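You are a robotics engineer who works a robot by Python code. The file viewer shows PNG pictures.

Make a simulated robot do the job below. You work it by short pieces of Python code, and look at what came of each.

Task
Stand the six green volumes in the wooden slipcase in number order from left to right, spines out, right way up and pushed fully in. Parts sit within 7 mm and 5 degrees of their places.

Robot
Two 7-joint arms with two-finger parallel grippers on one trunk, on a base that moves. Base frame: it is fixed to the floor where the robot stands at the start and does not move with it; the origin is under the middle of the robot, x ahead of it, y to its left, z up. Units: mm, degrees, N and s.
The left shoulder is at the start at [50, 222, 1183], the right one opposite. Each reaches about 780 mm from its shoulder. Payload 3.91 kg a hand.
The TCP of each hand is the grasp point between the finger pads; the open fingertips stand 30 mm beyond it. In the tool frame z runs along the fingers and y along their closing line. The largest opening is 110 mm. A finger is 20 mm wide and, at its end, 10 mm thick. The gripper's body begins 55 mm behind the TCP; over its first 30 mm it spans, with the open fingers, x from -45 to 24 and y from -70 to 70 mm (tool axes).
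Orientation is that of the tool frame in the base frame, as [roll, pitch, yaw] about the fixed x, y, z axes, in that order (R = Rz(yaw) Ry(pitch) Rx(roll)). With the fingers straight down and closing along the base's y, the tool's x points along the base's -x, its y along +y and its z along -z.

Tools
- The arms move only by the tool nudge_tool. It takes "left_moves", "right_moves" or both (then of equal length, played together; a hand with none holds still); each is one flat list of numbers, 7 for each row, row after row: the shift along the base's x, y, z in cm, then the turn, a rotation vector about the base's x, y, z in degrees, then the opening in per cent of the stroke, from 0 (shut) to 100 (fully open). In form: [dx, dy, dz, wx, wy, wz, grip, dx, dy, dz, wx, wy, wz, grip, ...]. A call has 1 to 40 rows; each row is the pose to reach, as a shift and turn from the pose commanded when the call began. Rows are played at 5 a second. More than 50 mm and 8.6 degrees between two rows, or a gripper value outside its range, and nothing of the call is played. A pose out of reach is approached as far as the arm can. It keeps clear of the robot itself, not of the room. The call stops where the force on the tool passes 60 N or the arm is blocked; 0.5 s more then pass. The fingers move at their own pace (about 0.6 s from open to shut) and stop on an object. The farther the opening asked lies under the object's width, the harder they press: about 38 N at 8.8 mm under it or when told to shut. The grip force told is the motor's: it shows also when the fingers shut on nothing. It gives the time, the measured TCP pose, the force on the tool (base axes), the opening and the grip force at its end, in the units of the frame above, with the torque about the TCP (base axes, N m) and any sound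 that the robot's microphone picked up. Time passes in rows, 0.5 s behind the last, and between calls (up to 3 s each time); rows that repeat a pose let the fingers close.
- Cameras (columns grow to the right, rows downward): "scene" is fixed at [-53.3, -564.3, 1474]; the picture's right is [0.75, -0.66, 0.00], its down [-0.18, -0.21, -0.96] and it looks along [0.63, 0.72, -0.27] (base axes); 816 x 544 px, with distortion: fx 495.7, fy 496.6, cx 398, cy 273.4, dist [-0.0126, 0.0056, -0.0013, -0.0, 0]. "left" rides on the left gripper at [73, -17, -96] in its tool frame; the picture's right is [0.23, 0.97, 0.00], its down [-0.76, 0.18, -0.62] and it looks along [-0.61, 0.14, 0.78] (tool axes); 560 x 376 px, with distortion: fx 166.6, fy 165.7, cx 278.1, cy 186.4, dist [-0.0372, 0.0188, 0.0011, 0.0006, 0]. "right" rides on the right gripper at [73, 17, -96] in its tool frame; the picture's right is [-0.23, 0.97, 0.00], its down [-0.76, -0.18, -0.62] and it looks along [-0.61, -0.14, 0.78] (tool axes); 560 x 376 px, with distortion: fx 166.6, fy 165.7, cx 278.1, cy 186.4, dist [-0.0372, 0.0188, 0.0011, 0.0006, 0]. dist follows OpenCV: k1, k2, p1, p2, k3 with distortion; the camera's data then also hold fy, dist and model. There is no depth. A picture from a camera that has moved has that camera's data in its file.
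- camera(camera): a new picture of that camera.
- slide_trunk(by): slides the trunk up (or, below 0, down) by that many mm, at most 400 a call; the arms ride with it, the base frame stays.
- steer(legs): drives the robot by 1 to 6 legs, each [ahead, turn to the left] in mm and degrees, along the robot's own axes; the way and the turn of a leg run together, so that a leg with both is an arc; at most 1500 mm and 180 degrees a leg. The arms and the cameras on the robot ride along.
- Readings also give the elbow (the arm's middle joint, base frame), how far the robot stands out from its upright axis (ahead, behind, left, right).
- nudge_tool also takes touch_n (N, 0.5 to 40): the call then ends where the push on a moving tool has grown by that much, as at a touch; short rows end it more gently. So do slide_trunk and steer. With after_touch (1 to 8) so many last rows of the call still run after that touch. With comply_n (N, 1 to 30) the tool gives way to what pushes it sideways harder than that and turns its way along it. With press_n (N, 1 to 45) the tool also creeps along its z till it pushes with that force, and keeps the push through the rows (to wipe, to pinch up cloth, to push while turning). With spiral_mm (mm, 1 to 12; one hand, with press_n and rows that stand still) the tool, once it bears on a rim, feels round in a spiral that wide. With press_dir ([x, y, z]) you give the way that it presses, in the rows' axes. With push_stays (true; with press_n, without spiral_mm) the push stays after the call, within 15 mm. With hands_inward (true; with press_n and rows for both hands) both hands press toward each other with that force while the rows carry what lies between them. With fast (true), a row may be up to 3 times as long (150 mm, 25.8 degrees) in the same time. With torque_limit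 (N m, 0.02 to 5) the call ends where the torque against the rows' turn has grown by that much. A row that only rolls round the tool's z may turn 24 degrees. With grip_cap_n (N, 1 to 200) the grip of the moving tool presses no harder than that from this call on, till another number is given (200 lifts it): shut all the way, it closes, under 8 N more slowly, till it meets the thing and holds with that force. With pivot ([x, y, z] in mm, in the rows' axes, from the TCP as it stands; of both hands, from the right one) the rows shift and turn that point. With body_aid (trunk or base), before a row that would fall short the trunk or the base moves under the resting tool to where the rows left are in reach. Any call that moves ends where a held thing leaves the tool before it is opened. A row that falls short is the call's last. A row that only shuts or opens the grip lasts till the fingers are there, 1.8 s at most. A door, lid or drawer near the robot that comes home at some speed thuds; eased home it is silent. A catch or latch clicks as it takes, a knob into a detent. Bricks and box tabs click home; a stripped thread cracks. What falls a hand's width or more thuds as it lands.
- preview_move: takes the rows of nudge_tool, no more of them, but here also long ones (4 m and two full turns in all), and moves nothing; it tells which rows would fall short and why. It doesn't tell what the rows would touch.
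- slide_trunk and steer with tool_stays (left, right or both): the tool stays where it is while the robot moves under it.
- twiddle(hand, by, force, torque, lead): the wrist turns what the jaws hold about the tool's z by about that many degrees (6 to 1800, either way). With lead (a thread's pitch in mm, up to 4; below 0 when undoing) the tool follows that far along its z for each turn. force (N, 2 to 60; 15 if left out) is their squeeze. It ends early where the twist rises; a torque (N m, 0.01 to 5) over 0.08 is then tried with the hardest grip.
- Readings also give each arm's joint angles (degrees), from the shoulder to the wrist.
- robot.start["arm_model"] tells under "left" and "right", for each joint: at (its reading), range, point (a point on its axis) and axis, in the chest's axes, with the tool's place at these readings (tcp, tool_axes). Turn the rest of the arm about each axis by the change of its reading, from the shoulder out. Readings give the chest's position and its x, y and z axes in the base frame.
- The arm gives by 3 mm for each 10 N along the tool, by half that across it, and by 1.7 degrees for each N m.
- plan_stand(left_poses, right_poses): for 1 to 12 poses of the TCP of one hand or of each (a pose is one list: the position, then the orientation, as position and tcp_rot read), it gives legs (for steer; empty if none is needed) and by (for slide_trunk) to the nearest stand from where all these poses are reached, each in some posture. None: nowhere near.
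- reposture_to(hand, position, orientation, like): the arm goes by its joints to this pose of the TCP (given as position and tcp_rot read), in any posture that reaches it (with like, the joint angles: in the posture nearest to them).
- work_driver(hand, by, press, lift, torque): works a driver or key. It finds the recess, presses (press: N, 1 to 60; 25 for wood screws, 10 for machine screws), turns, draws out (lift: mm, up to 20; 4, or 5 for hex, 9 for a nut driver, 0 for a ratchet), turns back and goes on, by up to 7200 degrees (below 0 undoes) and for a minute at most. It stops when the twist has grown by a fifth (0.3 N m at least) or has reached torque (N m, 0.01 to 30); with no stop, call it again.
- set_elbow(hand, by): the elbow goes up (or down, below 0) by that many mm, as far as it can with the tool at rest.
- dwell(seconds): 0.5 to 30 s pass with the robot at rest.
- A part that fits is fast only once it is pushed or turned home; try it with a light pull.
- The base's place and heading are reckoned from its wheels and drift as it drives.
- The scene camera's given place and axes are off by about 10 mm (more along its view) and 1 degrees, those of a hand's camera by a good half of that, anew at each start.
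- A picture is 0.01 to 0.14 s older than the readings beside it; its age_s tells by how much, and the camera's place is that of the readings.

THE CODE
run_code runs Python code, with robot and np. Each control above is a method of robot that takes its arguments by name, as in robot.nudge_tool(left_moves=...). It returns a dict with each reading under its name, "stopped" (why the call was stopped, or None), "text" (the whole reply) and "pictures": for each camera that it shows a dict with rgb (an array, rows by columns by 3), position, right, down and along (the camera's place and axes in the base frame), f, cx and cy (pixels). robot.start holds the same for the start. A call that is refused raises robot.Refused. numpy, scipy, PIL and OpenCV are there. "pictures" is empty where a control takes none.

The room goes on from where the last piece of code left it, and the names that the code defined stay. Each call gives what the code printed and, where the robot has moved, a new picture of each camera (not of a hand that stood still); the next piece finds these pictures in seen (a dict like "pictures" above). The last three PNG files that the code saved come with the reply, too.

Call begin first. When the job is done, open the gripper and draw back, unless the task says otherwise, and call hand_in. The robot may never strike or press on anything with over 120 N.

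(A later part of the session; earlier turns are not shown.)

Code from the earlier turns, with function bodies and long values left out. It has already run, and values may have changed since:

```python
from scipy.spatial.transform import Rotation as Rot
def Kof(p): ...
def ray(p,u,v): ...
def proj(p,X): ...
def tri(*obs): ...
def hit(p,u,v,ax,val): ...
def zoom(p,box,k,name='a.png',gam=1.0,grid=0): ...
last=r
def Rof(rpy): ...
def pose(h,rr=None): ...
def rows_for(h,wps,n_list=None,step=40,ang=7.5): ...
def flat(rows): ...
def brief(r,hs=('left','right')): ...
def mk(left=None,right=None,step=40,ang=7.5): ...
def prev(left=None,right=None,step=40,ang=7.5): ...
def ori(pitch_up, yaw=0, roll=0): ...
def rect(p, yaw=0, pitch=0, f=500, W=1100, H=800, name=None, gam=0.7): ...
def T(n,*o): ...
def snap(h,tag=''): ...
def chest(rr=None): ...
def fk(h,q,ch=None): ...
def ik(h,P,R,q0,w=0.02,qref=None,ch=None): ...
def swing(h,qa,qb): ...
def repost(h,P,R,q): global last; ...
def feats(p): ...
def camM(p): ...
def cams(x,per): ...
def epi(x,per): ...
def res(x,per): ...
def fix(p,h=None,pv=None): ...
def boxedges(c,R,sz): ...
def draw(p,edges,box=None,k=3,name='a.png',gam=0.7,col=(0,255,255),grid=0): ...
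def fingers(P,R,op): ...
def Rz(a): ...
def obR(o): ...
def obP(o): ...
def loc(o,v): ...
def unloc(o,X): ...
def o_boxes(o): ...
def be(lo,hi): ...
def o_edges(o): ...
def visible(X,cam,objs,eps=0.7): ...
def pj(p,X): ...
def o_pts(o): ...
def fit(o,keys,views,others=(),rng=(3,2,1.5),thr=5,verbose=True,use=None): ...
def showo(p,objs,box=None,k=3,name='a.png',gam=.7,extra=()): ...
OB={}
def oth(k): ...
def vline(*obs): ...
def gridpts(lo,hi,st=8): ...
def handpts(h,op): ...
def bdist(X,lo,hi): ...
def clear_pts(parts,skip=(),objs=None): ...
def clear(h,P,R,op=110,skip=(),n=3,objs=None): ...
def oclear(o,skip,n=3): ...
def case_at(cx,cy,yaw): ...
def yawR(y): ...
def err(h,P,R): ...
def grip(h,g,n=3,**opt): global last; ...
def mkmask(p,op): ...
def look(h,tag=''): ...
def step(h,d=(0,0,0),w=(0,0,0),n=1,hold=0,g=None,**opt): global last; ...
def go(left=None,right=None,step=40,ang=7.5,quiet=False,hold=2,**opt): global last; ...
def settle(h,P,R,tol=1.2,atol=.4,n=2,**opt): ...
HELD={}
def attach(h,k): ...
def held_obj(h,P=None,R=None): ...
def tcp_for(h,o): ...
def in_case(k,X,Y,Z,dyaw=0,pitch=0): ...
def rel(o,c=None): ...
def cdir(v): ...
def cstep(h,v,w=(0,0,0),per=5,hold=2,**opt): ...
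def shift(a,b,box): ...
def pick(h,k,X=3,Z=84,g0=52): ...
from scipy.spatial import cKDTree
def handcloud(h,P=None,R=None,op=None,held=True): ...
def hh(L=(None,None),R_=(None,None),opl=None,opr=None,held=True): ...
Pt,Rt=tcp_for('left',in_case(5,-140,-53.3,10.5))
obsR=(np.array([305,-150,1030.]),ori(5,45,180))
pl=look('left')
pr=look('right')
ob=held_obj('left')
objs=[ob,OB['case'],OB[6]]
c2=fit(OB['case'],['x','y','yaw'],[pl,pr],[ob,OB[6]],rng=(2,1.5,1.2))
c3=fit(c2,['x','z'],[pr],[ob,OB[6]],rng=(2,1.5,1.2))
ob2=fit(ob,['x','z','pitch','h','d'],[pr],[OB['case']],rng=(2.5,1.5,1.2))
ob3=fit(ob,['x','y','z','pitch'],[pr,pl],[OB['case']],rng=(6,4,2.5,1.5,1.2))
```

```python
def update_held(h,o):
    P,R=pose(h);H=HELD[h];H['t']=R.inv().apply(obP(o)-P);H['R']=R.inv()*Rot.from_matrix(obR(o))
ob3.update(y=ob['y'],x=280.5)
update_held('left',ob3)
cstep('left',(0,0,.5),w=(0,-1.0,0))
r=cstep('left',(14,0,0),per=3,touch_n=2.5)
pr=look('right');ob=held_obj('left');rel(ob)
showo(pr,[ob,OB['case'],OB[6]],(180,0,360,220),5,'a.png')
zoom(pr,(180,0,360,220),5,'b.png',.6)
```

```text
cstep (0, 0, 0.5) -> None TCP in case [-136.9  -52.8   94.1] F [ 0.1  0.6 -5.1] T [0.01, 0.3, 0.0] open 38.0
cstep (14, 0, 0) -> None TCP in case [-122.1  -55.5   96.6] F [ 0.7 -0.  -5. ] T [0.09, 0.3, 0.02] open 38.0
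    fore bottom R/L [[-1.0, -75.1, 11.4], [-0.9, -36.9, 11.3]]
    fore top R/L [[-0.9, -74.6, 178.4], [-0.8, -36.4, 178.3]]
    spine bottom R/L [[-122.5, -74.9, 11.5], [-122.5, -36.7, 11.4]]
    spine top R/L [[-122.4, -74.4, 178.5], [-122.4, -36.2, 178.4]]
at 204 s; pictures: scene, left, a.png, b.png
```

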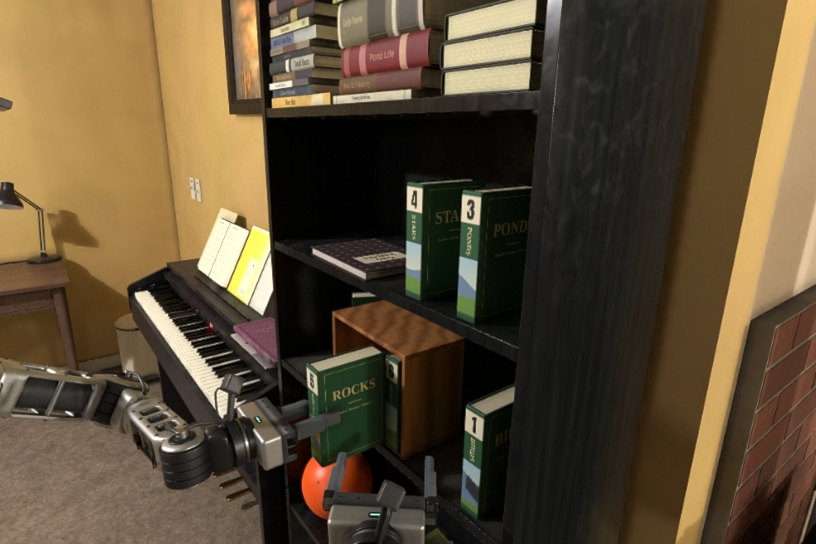

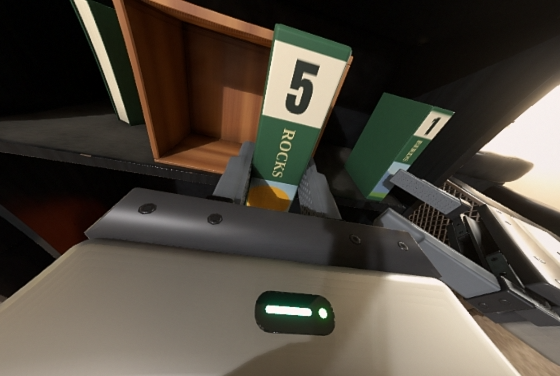

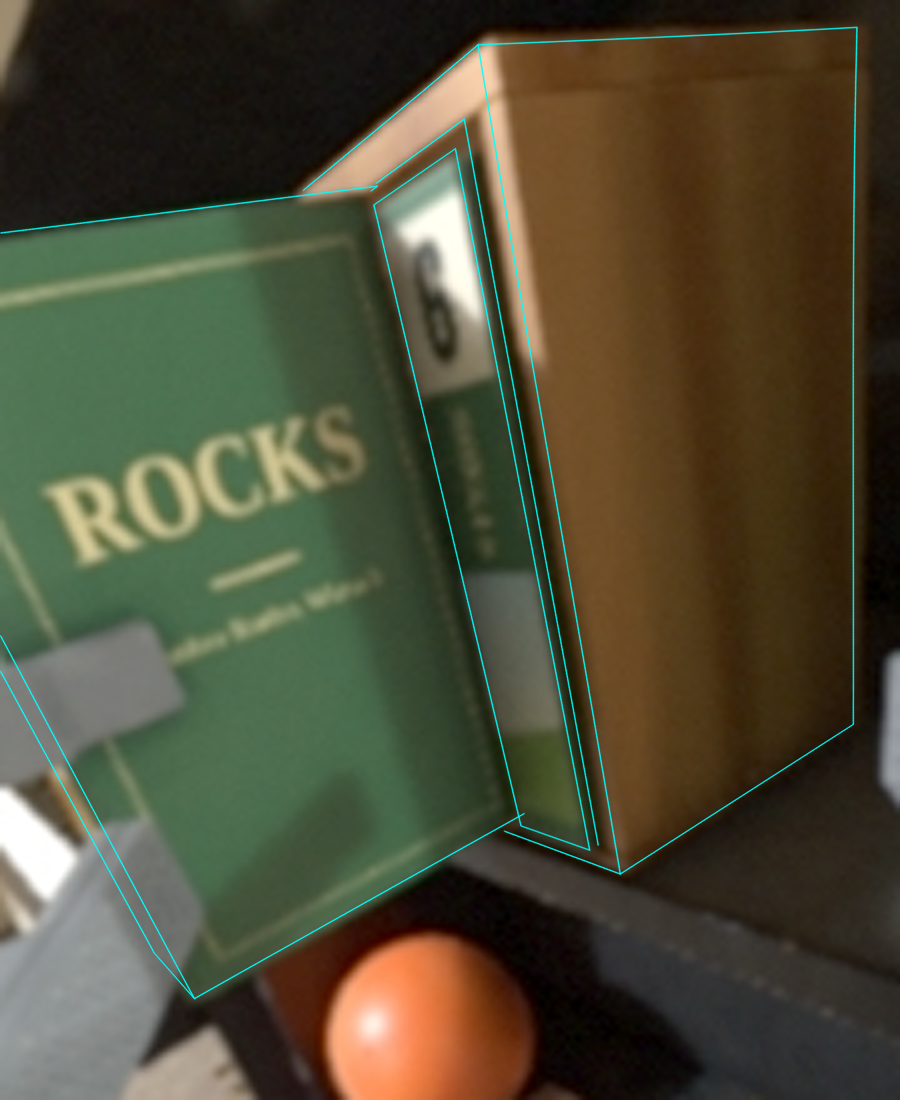

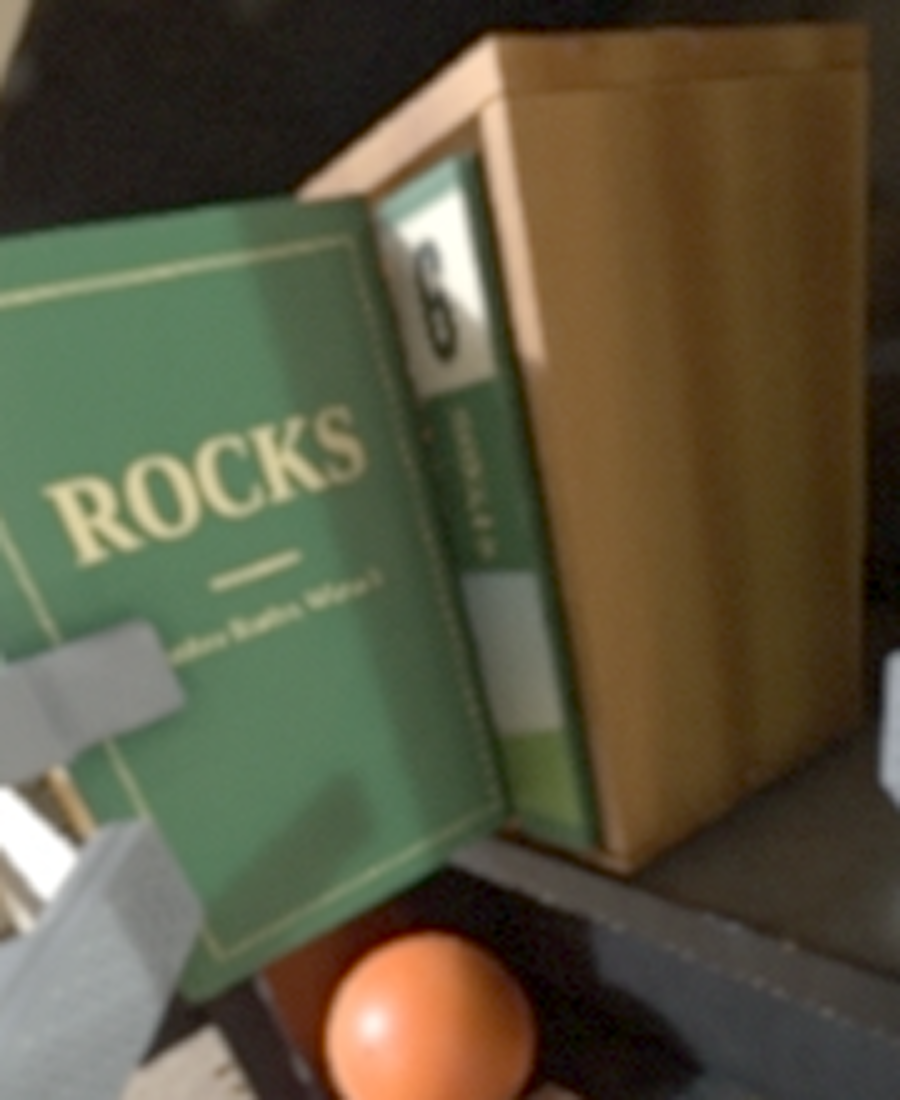

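```python
cstep('left',(0,2,0))
r=cstep('left',(15,0,0),per=3,touch_n=2.5)
if not r['stopped']: r=cstep('left',(69,0,0),per=4,touch_n=2.8)
pr=look('right');ob=held_obj('left');rel(ob)
zoom(pr,(160,0,360,220),4,'b.png',.6)
```

```text
cstep (0, 2, 0) -> None TCP in case [-122.   -54.1   95.1] F [ 0.3  0.5 -4.7] T [0.03, 0.31, -0.03] open 38.0
cstep (15, 0, 0) -> None TCP in case [-107.8  -52.3   95. ] F [-0.4 -0.  -6.1] T [0.05, 0.33, -0.01] open 38.0
cstep (69, 0, 0) -> None TCP in case [-38.3 -52.   96.3] F [-0.7 -0.1 -4.6] T [0.01, 0.32, 0.01] open 38.0
    fore bottom R/L [[82.9, -71.4, 11.1], [82.9, -33.2, 11.0]]
    fore top R/L [[83.0, -70.9, 178.1], [83.0, -32.7, 178.0]]
    spine bottom R/L [[-38.7, -71.4, 11.2], [-38.7, -33.2, 11.1]]
    spine top R/L [[-38.6, -70.8, 178.2], [-38.6, -32.6, 178.1]]
at 210 s; pictures: scene, left, b.png
```

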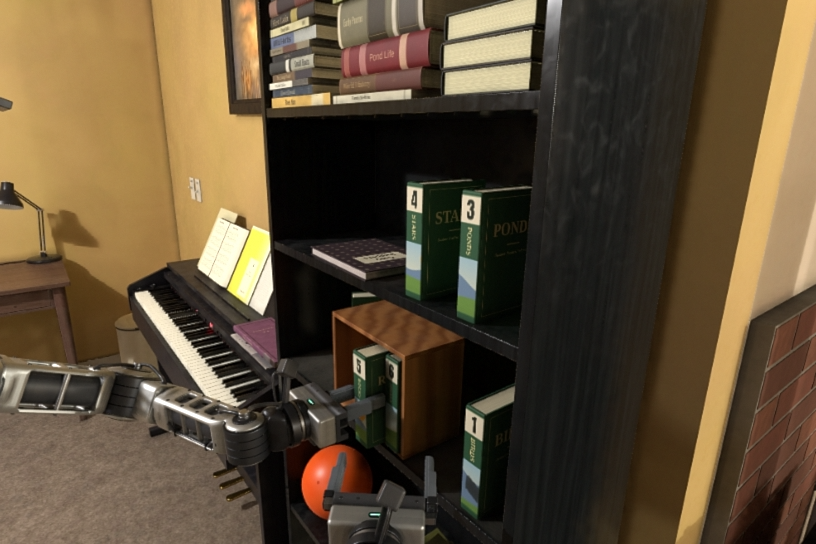

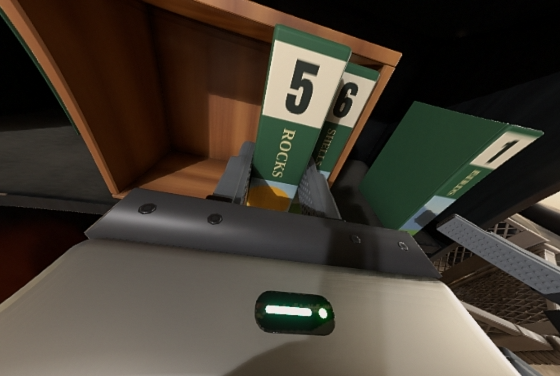

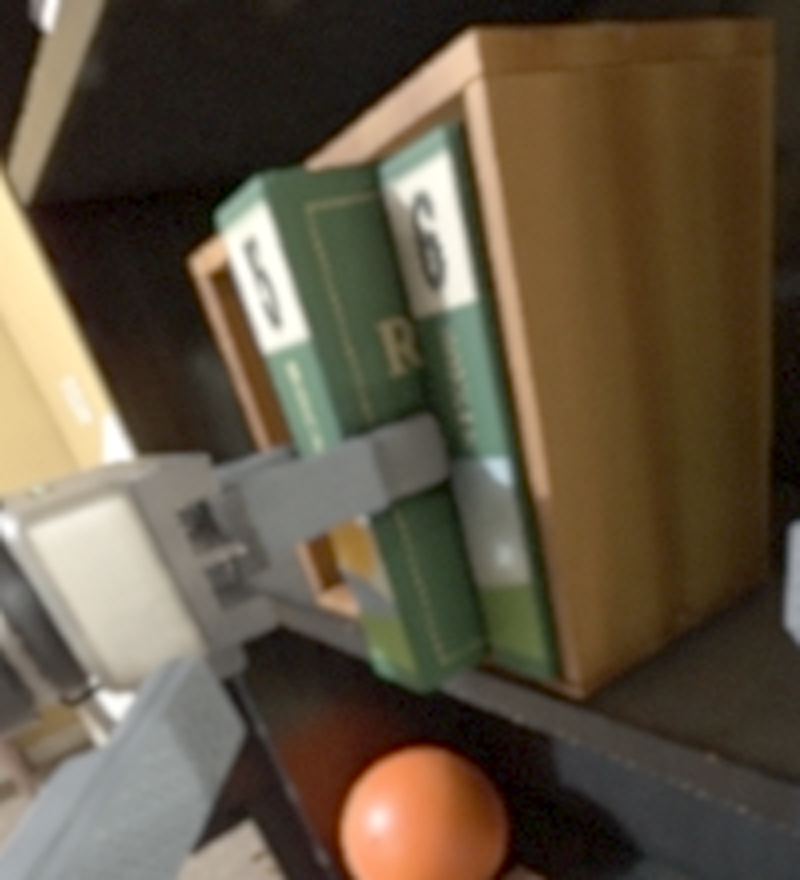

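```python
def Fc(h): return obR(OB['case']).T@np.array(last[h+'_wrist_force'])
def snug(h,nmax=8,thr=1.3):
    for i in range(nmax):
        cstep(h,(0,-1,0),hold=7)
        if Fc(h)[1]>thr: break
def setdown(h,nmax=7):
    for i in range(nmax):
        cstep(h,(0,0,-1),hold=4)
        if Fc(h)[2]>-3: break
snug('left');setdown('left')
```

```text
cstep (0, -1, 0) -> None TCP in case [-39.3 -52.9  96.2] F [ 0.1  0.2 -5.3] T [0.06, 0.29, 0.04] open 38.0
cstep (0, -1, 0) -> None TCP in case [-39.3 -52.9  96.2] F [-0.4  1.8 -5.6] T [0.08, 0.3, 0.06] open 38.0
cstep (0, 0, -1) -> None TCP in case [-37.7 -55.1  95.1] F [-0.5  2.6 -4.7] T [0.08, 0.31, 0.11] open 38.0
cstep (0, 0, -1) -> None TCP in case [-37.6 -55.6  92.3] F [-0.   0.1 -4.7] T [0.05, 0.24, 0.07] open 38.0
cstep (0, 0, -1) -> None TCP in case [-38.7 -55.2  92.8] F [ 0.5  0.8 -5.4] T [0.15, 0.26, 0.13] open 38.0
cstep (0, 0, -1) -> None TCP in case [-38.5 -55.1  92.6] F [-1.   0.5 -3.7] T [0.11, 0.28, 0.1] open 38.0
cstep (0, 0, -1) -> None TCP in case [-38.8 -55.   92.4] F [-0.7  0.8 -0.4] T [0.08, 0.21, 0.08] open 38.0
at 219 s; pictures: scene, left
```

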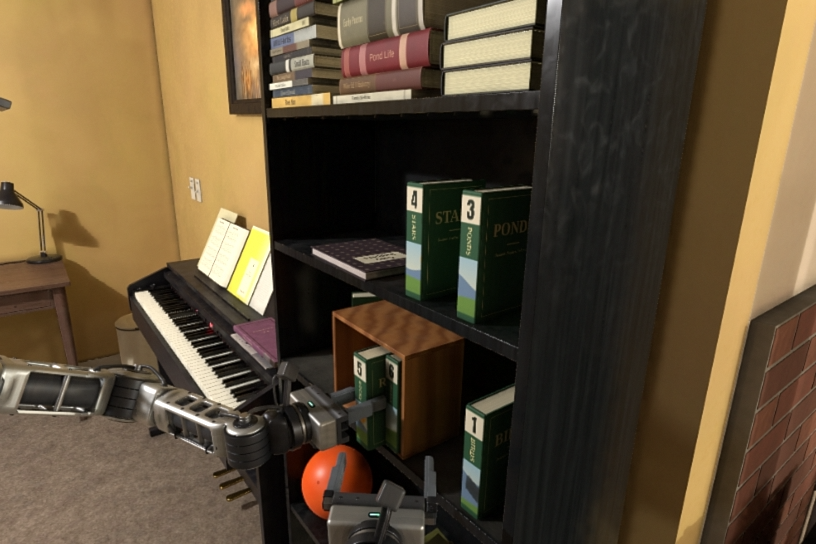

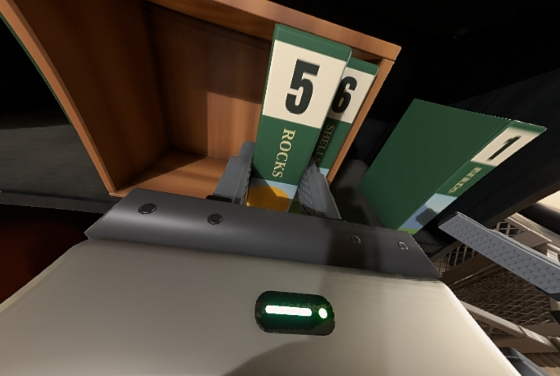

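```python
def release(h,g=47):
    k=HELD[h]['k'];OB[k]=held_obj(h);OB[k].update(roll=0,pitch=0,z=961.2);HELD.pop(h)
    step(h,g=g,hold=2);print('opened',last[h+'_opening'],last[h+'_wrist_force'],unloc(OB['case'],obP(OB[k])))
    cstep(h,(-42,0,0),per=10)
    cstep(h,(0,0,-15),per=10,g=0,hold=4)
def pushin(h,Xend=-37,lim=6,dy=-1):
    X=unloc(OB['case'],pose(h)[0])[0]
    r=cstep(h,(Xend-X,dy,0),per=3,hold=3,touch_n=lim)
    if r['stopped']: return
    for i in range(6):
        r=cstep(h,(1.2,0,0),hold=5)
        if Fc(h)[0]<-4: break
release('left');pushin('left')
pr=look('right');zoom(pr,(160,0,360,220),4,'b.png',.6)
```

```text
opened 51.8 [0.0, -0.2, 0.3] [-38.8 -55.1   8. ]
cstep (-42, 0, 0) -> None TCP in case [-81.1 -53.3  89.4] F [-1.   0.1  0.8] T [-0.01, 0.04, 0.01] open 51.8
cstep (0, 0, -15) -> None TCP in case [-82.5 -54.   76.4] F [ 0.4  0.1 -0.7] T [0.02, -0.01, 0.0] open 0.0
cstep (np.float64(45.51004615829068), -1, 0) -> None TCP in case [-35.3 -54.9  74.3] F [-1.5 -0.5  0.1] T [-0.01, 0.03, -0.02] open 0.0
cstep (1.2, 0, 0) -> None TCP in case [-33.9 -55.1  75.7] F [-2.4  0.9 -0.6] T [-0.01, 0.01, 0.06] open 0.0
cstep (1.2, 0, 0) -> None TCP in case [-33.9 -55.5  75.7] F [-4.6  2.3 -0.3] T [0.03, 0.07, 0.02] open 0.0
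at 231 s; pictures: scene, left, b.png
```

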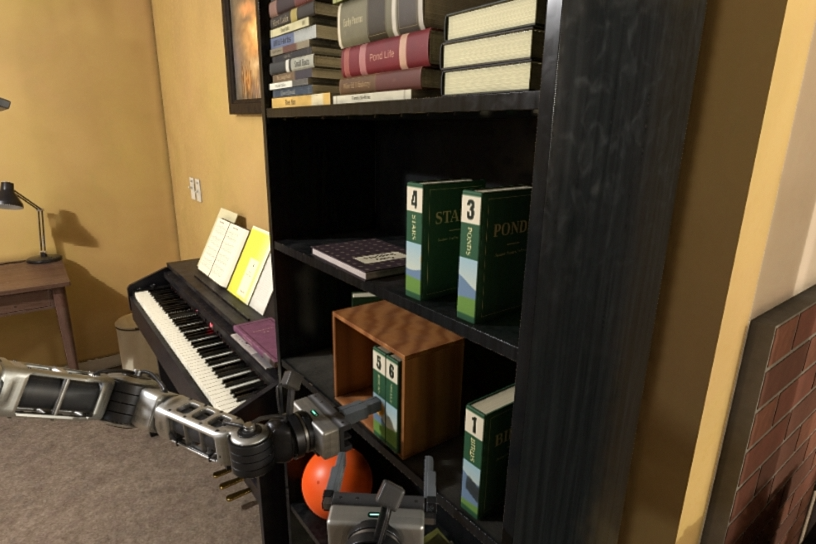

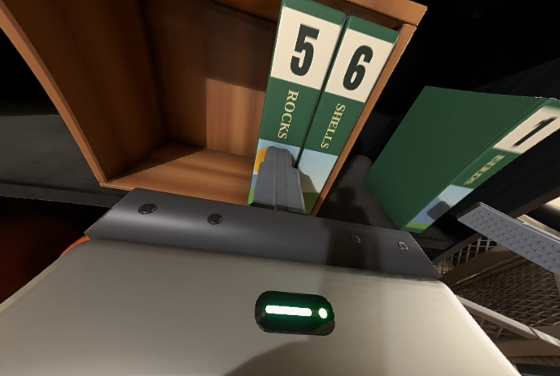

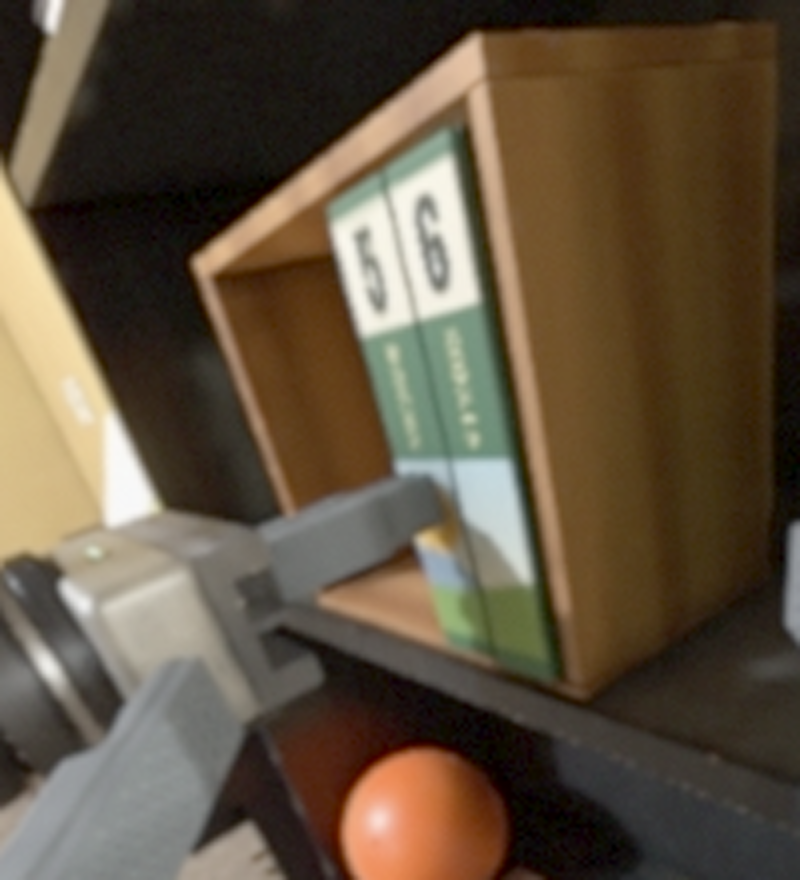

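```python
OB[5]=in_case(5,-3.5,-55.5,8)
cstep('left',(-55,0,0),per=15)
CV=[]
for w in [([325,20,1030],ori(10,-5,180)),([325,110,1030],ori(10,-10,180)),([325,210,1030],ori(5,-45,180))]:
    r=go(left=[w+(100,)],quiet=True,hold=4);CV.append(look('left'))
CV.append(look('right'))
c2=fit(dict(OB['case'],x=427,h=188),['x','y','yaw'],CV,oth('case'),rng=(1.5,1.2))
c3=fit(c2,['x','y','z','yaw','d','w','h'],CV,oth('case'),rng=(1.5,1.2))
showo(CV[1],[c3,OB[5],OB[6]],(140,0,480,240),3,'a.png')
q=np.array([60.7,18.1,-88.3,115,-29.3,-100.4,-94.7])
for Y in(-18,16,50,88):
    q,e=ik('right',loc(OB['case'],[-135,Y,94]),yawR(-6.2),q);print(Y,q,e)
```

```text
cstep (-55, 0, 0) -> None TCP in case [-87.1 -56.   74.7] F [-0.7  0.3  0.3] T [0.0, 0.01, 0.0] open 0.0
{'x': 428.2, 'y': 47.5, 'z': 953.2, 'yaw': -6.1, 'd': 123.5, 'w': 235, 'h': 188, 't': 8, 'pitch': 0, 'roll': 0} n 414 med 0.32
{'x': 429.0, 'y': 47.7, 'z': 951.5, 'yaw': -6.0, 'd': 125.0, 'w': 233.8, 'h': 189.7, 't': 8, 'pitch': 0, 'roll': 0} n 431 med 0.25
-18 [  61.1    3.7  -88.3  101.1  -29.5 -101.6  -95.1] 0.0035630151179112408
16 [  61.3   -2.8  -88.2   93.6  -29.4 -100.6  -94.7] 0.001801366214820411
50 [ 61.5  -9.3 -88.1  85.3 -29.2 -99.1 -93.9] 0.0021089090943720674
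88 [ 61.8 -17.  -88.   74.7 -29.  -96.4 -92.5] 0.0030083457478299663
at 237 s; pictures: scene, left, a.png
```

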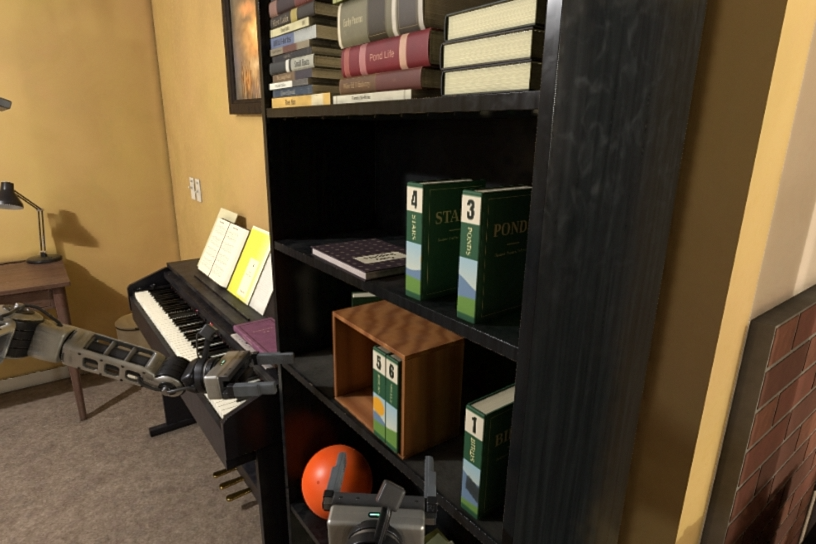

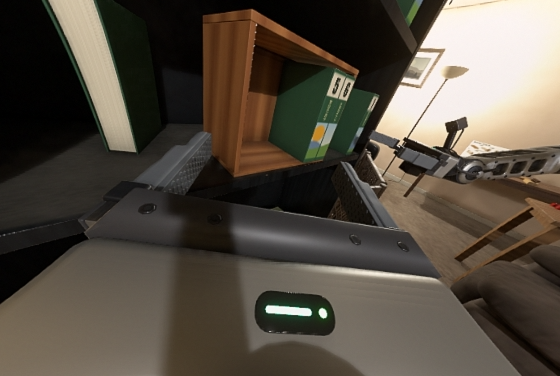

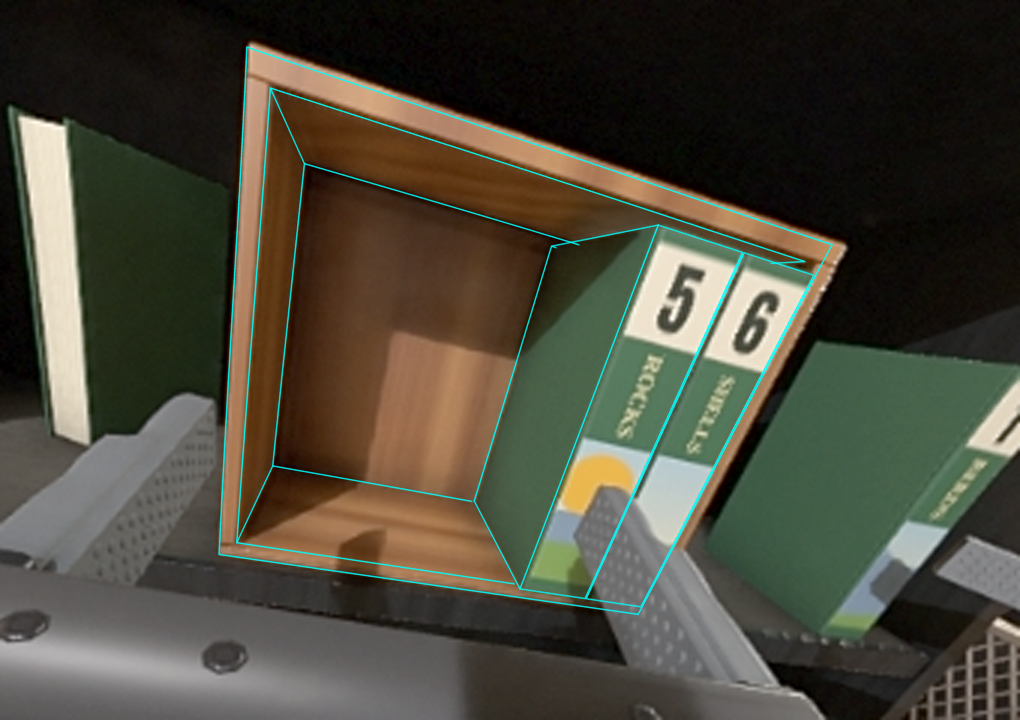

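```python
OB['case']['h']=188
for k in(3,4): OB[k].update(z=1237.5,h=167,d=121,yaw=-4.5)
b=OB[4];Rb=yawR(b['yaw']);pre=loc(b,[-55,0,84])
print(clear('right',pre,Rb,60),clear('right',loc(b,[3,0,84]),Rb,60,skip=(4,)))
r=go(right=[([290,-110,1080],yawR(10),55),([300,-75,1320],Rb,55),(pre,Rb,55)],hold=4)
pr=look('right')
b=fit(OB[4],['x','y'],[pr],oth(4),rng=(2,1.5))
showo(pr,[OB[4],OB[3]],(140,0,520,260),3,'a.png')
```

```text
[(28.1, 'tipA', 4), (28.1, 'tipB', 4), (56.5, 'fingB', 4)] [(42.7, 'fingA', 3), (52.7, 'tipA', 3), (55.8, 'body', 3)]
t 240.7 stopped: None
  right [356.2, -76.3, 1322.7] [-166.8, -90.0, -17.7] F [0.7, -0.9, -0.4] T [0.02, 0.0, 0.03] open 60.1 0.0 
    q [96.6, 23.2, -68.2, 105.4, 13.2, -90.0, -111.6] elb [123.8, -324.7, 1213.2]
  > right joints allow a turn about the tool's z of: [210.0, -120.0]
{'x': 415.0, 'y': -81.9, 'z': 1237.5, 'yaw': -4.5, 'd': 121, 'w': 34.4, 'h': 167} n 46 med 0.3
at 241 s; pictures: scene, right, a.png
```

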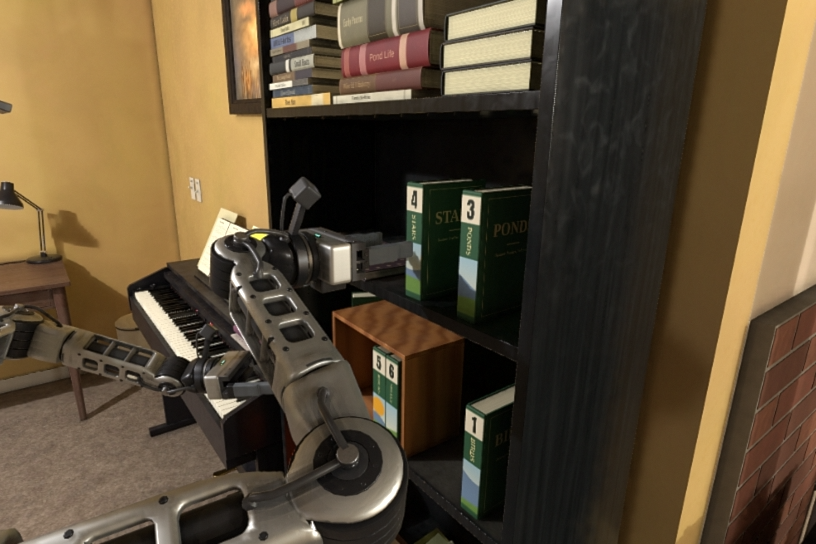

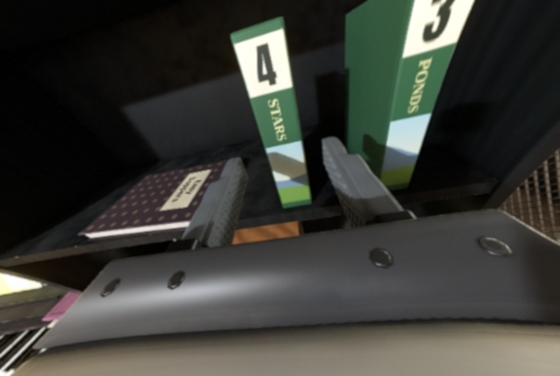

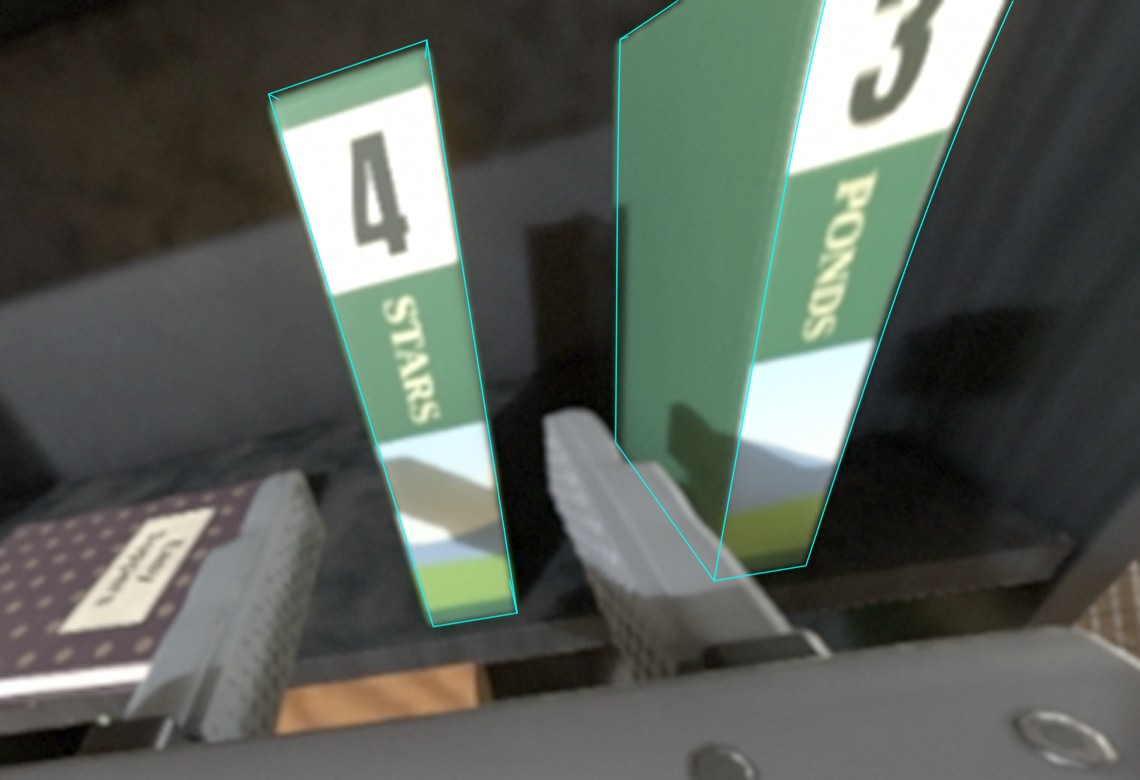

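```python
def carry_to(h,k,Y,via=(),X=-140,Z=11,pitch=-0.6):
    Pt,Rt=tcp_for(h,in_case(k,X,Y,Z,pitch=pitch))
    wps=list(via)+[(Pt+cdir([-8,0,0]),Rt)]
    pp,Rp=pose(h);mn=[]
    for w in wps:
        for t in np.linspace(0,1,8):
            P=pp+(np.array(w[0])-pp)*t;R=Rot.from_rotvec((w[1]*Rp.inv()).as_rotvec()*t)*Rp
            mn.append((oclear(held_obj(h,P,R),(k,),1)[0],hh(**{('L' if h=='left' else 'R_'):(P,R)})))
        pp,Rp=np.array(w[0]),w[1]
    print('min clear',min(m[0] for m in mn),'hands',min(m[1] for m in mn))
    if min(m[0][0] for m in mn)<8 or min(m[1] for m in mn)<20: print('NOT MOVED');return
    r=go(**{h:wps},step=25,quiet=True)
    r=go(**{h:[(Pt,Rt)]},step=25,hold=4)
    settle(h,Pt,Rt)
if pick('right',4):
    OB[4]['w']=last['right_opening']+.2
    P,R=pose('right')
    r=go(right=[(P+R.apply([0,0,-150]),R)],step=20,quiet=True)
    Y4=-36.0+OB[4]['w']/2+3
    carry_to('right',4,Y4,via=[([272,-20,1150],R)])
    pl=look('left');ob=held_obj('right');rel(ob)
    showo(pl,[ob,OB['case'],OB[5],OB[6]],(220,0,520,240),4,'a.png')
```

```text
settle right [0.8 0.1 0.4] [-0.  -0.1  0. ] F [0.0, -0.3, -0.4] T [0.05, -0.02, 0.0]
t 246.4 stopped: None
  right [416.2, -82.8, 1321.1] [-151.5, -89.9, -33.0] F [0.1, 0.0, -0.3] T [0.01, -0.05, 0.02] open 35.7 37.3 
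    q [95.7, 21.1, -69.3, 92.0, 11.6, -78.4, -113.0] elb [129.5, -316.3, 1208.1]
  > right joints allow a turn about the tool's z of: [210.0, -110.0]
in hand [-83.6   0.   -2.1] [[0.002, -0.001, 1.0], [-0.0, -1.0, -0.001], [1.0, 0.0, -0.002]]
t 248.7 stopped: None
  right [418.5, -82.9, 1329.8] [-79.5, -89.8, -105.1] F [-0.9, 0.8, -5.3] T [0.02, 0.3, 0.02] open 35.7 38.6 
    q [96.7, 20.8, -68.7, 91.0, 12.5, -78.2, -113.8] elb [127.2, -310.8, 1212.9]
  > right joints allow a turn about the tool's z of: [210.0, -110.0]
min clear (21.9, 6) hands 53.4
t 255.4 stopped: None
  right [285.3, 46.3, 1048.0] [-11.4, -89.5, -174.8] F [-0.5, -0.3, -5.6] T [0.08, 0.32, 0.0] open 35.7 38.1 
    q [73.4, 2.2, -99.5, 101.4, -17.0, -107.6, -83.5] elb [132.7, -213.6, 1085.1]
  > right joints allow a turn about the tool's z of: [240.0, -140.0]
  settle right [ 1.5  0.1 -1.9] [0.1 0.1 0.6] F [0.2, 0.1, -4.5] T [0.03, 0.3, -0.02]
    fore bottom R/L [[-20.6, -34.7, 14.4], [-20.2, 1.2, 14.3]]
    fore top R/L [[-22.6, -34.3, 181.4], [-22.2, 1.6, 181.3]]
    spine bottom R/L [[-141.6, -33.4, 13.0], [-141.2, 2.5, 12.9]]
    spine top R/L [[-143.6, -33.0, 179.9], [-143.2, 2.9, 179.9]]
at 257 s; pictures: scene, right, a.png
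```

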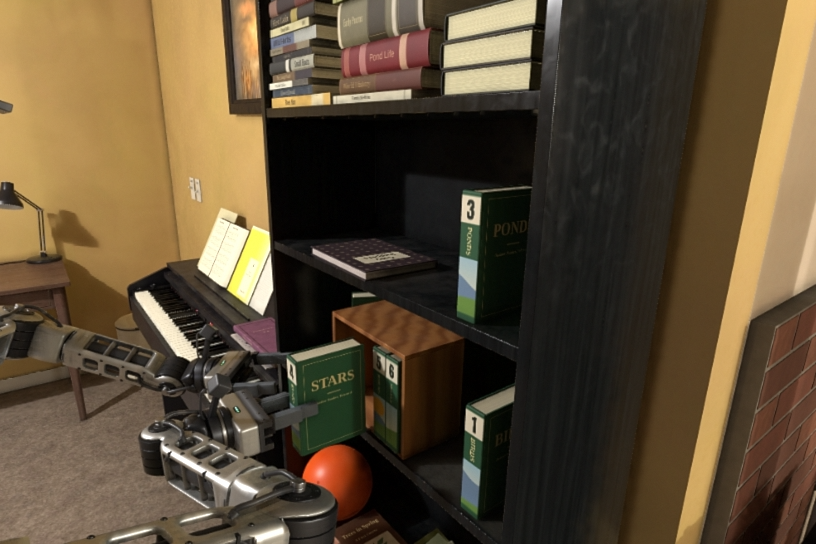

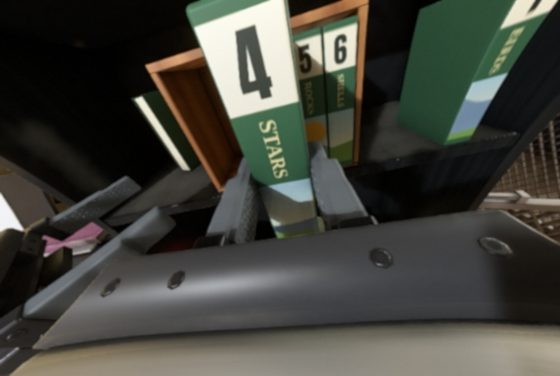

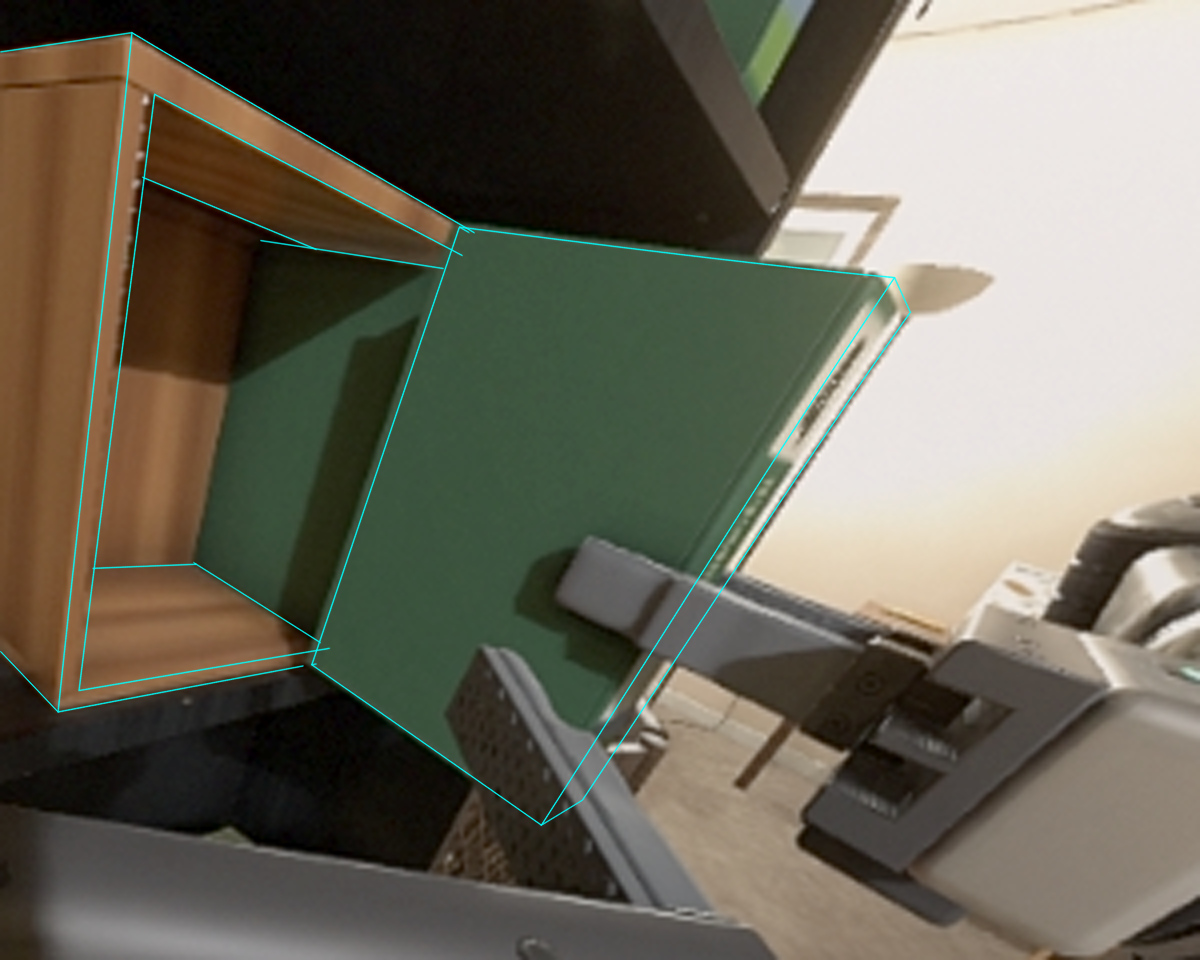

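```python
def measure(h,p):
    ob=held_obj(h)
    ins=[OB[k] for k in INC]
    c2=fit(OB['case'],['x','z','h'],[p],[ob]+ins,rng=(1.5,1.2))
    ob2=fit(ob,['x','z','pitch','h','d'],[p],[OB['case']]+ins,rng=(2.5,1.5,1.2),use=lambda L,o:(L[:,1]*(1 if h=='right' else -1)>0)&((L[:,0]>1)))
    ob2=fit(ob,['x','z','pitch','h'],[p],[OB['case']]+ins,rng=(2.5,1.5,1.2),use=lambda L,o:(L[:,1]*(1 if h=='right' else -1)>0)&((L[:,0]>1)))
    print('mid height of book at spine, fore minus case mid:',[round(loc(ob2,[x,0,ob2['h']/2])[2]-(c2['z']+c2['h']/2),1) for x in(0,ob2['d'])])
    rel(ob2);return ob2,c2
INC=[5,6]
ob2,c2=measure('right',pl)
```

```text
{'x': 427.5, 'y': 47.8, 'z': 953.2, 'yaw': -6.2, 'd': 123.5, 'w': 235, 'h': 188.0, 't': 8, 'pitch': 0, 'roll': 0} n 101 med 0.18
{'x': 284.8, 'y': 47.6, 'z': 965.1, 'yaw': -6.8, 'd': 122.8, 'w': 35.9, 'h': 168.8, 'roll': -0.1, 'pitch': -0.9} n 43 med 0.09
{'x': 286.4, 'y': 47.6, 'z': 965.1, 'yaw': -6.8, 'd': 121, 'w': 35.9, 'h': 168.6, 'roll': -0.1, 'pitch': -0.9} n 42 med 0.09
mid height of book at spine, fore minus case mid: [np.float64(2.2), np.float64(4.2)]
    fore bottom R/L [[-17.1, -34.4, 14.0], [-16.7, 1.5, 13.9]]
    fore top R/L [[-19.9, -33.9, 182.6], [-19.5, 2.0, 182.5]]
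    spine bottom R/L [[-138.1, -33.0, 12.0], [-137.7, 2.9, 11.9]]
    spine top R/L [[-140.8, -32.6, 180.6], [-140.4, 3.3, 180.5]]
at 257 s; pictures: none, as the robot has not moved
```

```python
update_held('right',ob2)
cstep('right',(0,1,-2.2),w=(0,0.9,0.6),hold=4)
pl=look('left');ob2,c2=measure('right',pl)
```

```text
cstep (0, 1, -2.2) -> None TCP in case [-141.5  -14.3   94.3] F [ 0.  -0.3 -4.8] T [0.0, 0.31, -0.03] open 35.7
{'x': 427.7, 'y': 47.8, 'z': 953.0, 'yaw': -6.2, 'd': 123.5, 'w': 235, 'h': 188.2, 't': 8, 'pitch': 0, 'roll': 0} n 104 med 0.15
{'x': 284.6, 'y': 49.4, 'z': 963.1, 'yaw': -6.3, 'd': 120.8, 'w': 35.9, 'h': 168.4, 'roll': 0.1, 'pitch': 0.2} n 43 med 0.09
{'x': 284.5, 'y': 49.4, 'z': 963.1, 'yaw': -6.3, 'd': 121, 'w': 35.9, 'h': 168.5, 'roll': 0.1, 'pitch': 0.2} n 41 med 0.09
mid height of book at spine, fore minus case mid: [np.float64(0.2), np.float64(-0.1)]
    fore bottom R/L [[-19.0, -31.7, 9.5], [-19.0, 4.2, 9.6]]
    fore top R/L [[-18.6, -32.1, 178.0], [-18.5, 3.8, 178.1]]
    spine bottom R/L [[-140.0, -31.5, 9.9], [-140.0, 4.4, 9.9]]
    spine top R/L [[-139.6, -31.9, 178.4], [-139.5, 4.0, 178.4]]
at 258 s; pictures: scene, right
```

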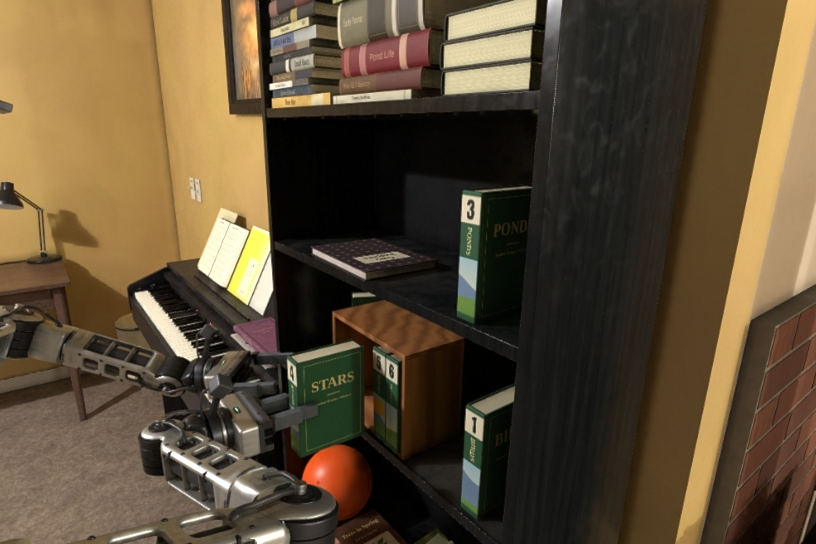

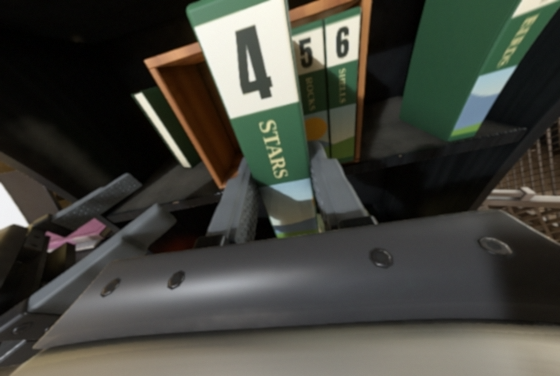

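```python
def insert(h,Xend=-38.5):
    P,R=pose(h);X=unloc(OB['case'],P)[0]
    d=min(hh(**{('L' if h=='left' else 'R_'):(P+cdir([t,0,0]),R)}) for t in np.linspace(0,Xend-X+6,5));print('hands',d)
    if d<15: return False
    r=cstep(h,(-108-X,0,0),per=3,touch_n=2.8)
    if r['stopped']: return False
    r=cstep(h,(Xend+108,0,0),per=4,touch_n=3)
    return not r['stopped']
if insert('right'):
    snug('right');setdown('right')
pl=look('left')
```

```text
hands 24.9
cstep (np.float64(33.51992385985861), 0, 0) -> None TCP in case [-107.7  -15.8   94.7] F [-0.4 -0.4 -5.1] T [0.04, 0.31, -0.01] open 35.7
cstep (69.5, 0, 0) -> None TCP in case [-37.9 -16.   94.2] F [-0.5  0.1 -5.6] T [0.04, 0.3, -0.01] open 35.7
cstep (0, -1, 0) -> None TCP in case [-37.9 -16.   94.2] F [ 0.1 -0.5 -4.5] T [0.05, 0.3, 0.03] open 35.7
cstep (0, -1, 0) -> None TCP in case [-37.1 -18.2  94.8] F [ 0.2  1.  -5.9] T [0.02, 0.34, 0.05] open 35.7
cstep (0, -1, 0) -> None TCP in case [-38.8 -17.8  95.6] F [-0.1  1.1 -4.9] T [0.04, 0.33, 0.16] open 35.7
cstep (0, -1, 0) -> None TCP in case [-37.6 -20.1  93.7] F [-1.1  1.7 -4.3] T [0.02, 0.25, 0.18] open 35.7
cstep (0, 0, -1) -> None TCP in case [-39.  -20.5  93.4] F [-0.4  2.4 -3.6] T [0.01, 0.25, 0.26] open 35.7
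cstep (0, 0, -1) -> None TCP in case [-38.5 -17.8  91.8] F [ 0.7  2.9 -5.2] T [0.03, 0.24, 0.24] open 35.7
cstep (0, 0, -1) -> None TCP in case [-38.4 -18.   91.6] F [-0.4  3.  -4.3] T [0.04, 0.27, 0.27] open 35.7
cstep (0, 0, -1) -> None TCP in case [-39.2 -18.6  89.9] F [ 0.2  2.6 -3.3] T [-0.01, 0.18, 0.28] open 35.7
cstep (0, 0, -1) -> None TCP in case [-39.4 -18.7  89.5] F [-1.6  2.8 -2.2] T [-0.01, 0.12, 0.26] open 35.7
at 277 s; pictures: scene, right
```

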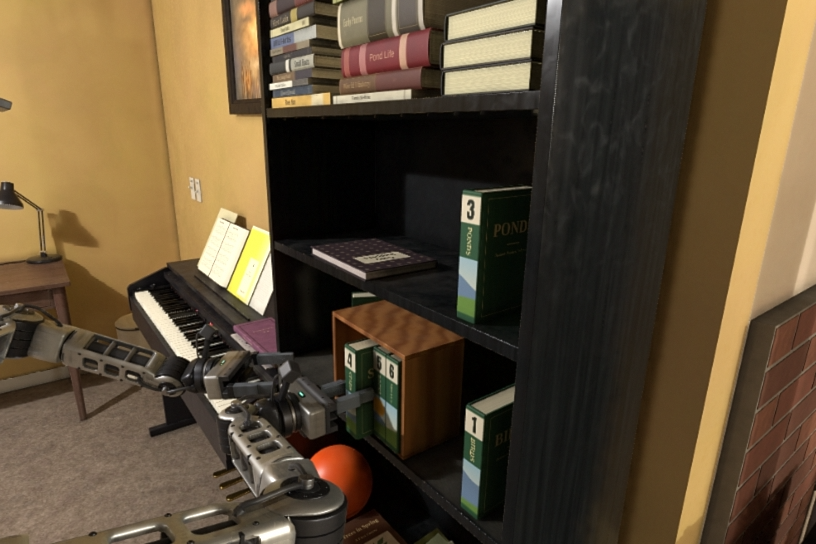

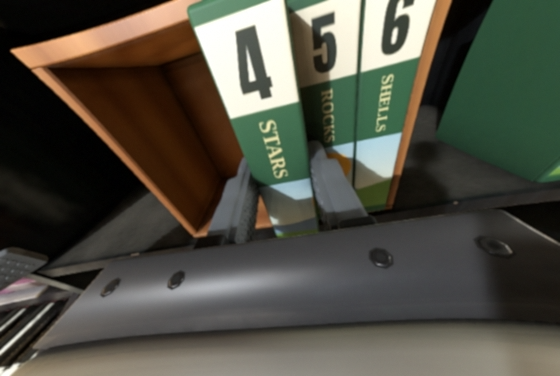

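```python
release('right');pushin('right',dy=-1.5)
pl=look('left');pr=look('right');zoom(pr,(140,0,460,240),3,'a.png',.7)
Y=unloc(OB['case'],obP(OB[4]))[1]
OB[4]=in_case(4,-3.5,-18.7,8);INC=[4,5,6]
cstep('right',(-70,0,0),per=15)
b=OB[3];Rb=yawR(b['yaw']);pre=loc(b,[-55,0,84])
print(clear('right',pre,Rb,60),clear('right',loc(b,[3,0,84]),Rb,60,skip=(3,)))
r=go(right=[([300,-60,1120],Rb,55),([310,-183,1320],Rb,55),(pre,Rb,55)],hold=4)
r=go(left=[([330,250,1030],ori(5,-45,180),100)],quiet=True)
pr=look('right')
showo(pr,[OB[3]],(140,0,520,260),3,'b.png')
```

```text
opened 51.6 [-0.5, -0.2, -0.9] [-38.1 -17.9   8. ]
cstep (-42, 0, 0) -> None TCP in case [-78.9 -19.7  87.7] F [ 0.2  0.  -0.2] T [0.0, 0.02, 0.0] open 51.6
cstep (0, 0, -15) -> None TCP in case [-79.8 -19.   74.1] F [-0.5 -0.3  0.1] T [0.0, -0.02, -0.01] open 0.0
cstep (np.float64(42.75789277640459), -1.5, 0) -> None TCP in case [-37.8 -20.4  74.8] F [-1.9  0.3  1.2] T [-0.02, -0.04, -0.05] open 0.0
cstep (1.2, 0, 0) -> None TCP in case [-35.4 -19.3  74.9] F [-1.9 -0.8 -0.9] T [0.01, 0.04, -0.02] open 0.0
cstep (1.2, 0, 0) -> None TCP in case [-35.  -19.7  74.3] F [-1.7 -0.6 -2.2] T [0.01, 0.05, -0.02] open 0.0
cstep (1.2, 0, 0) -> None TCP in case [-33.4 -20.3  75. ] F [-2.  -0.3 -0.9] T [-0.01, 0.0, -0.03] open 0.0
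cstep (1.2, 0, 0) -> None TCP in case [-33.4 -20.3  75. ] F [-4.5 -0.7 -1.1] T [0.01, -0.04, -0.03] open 0.0
cstep (-70, 0, 0) -> None TCP in case [-101.9  -24.2   72.9] F [ 0.4  0.1 -0.8] T [0.03, -0.04, 0.01] open 0.0
[(28.4, 'tipA', 3), (28.4, 'tipB', 3), (56.6, 'fingB', 3)] [(47.7, 'fingA', 'rwall'), (49.8, 'body', 'rwall'), (57.7, 'tipA', 'rwall')]
t 296.0 stopped: None
  right [347.2, -181.9, 1322.8] [-138.7, -89.8, -45.9] F [0.3, 0.3, -0.5] T [0.0, -0.02, -0.03] open 60.9 0.1 
    q [100.9, 44.9, -72.0, 115.0, 22.7, -79.6, -109.7] elb [69.6, -420.6, 1221.9]
  > right joints allow a turn about the tool's z of: [280.0, -110.0]
at 297 s; pictures: scene, right, left, a.png, b.png
```

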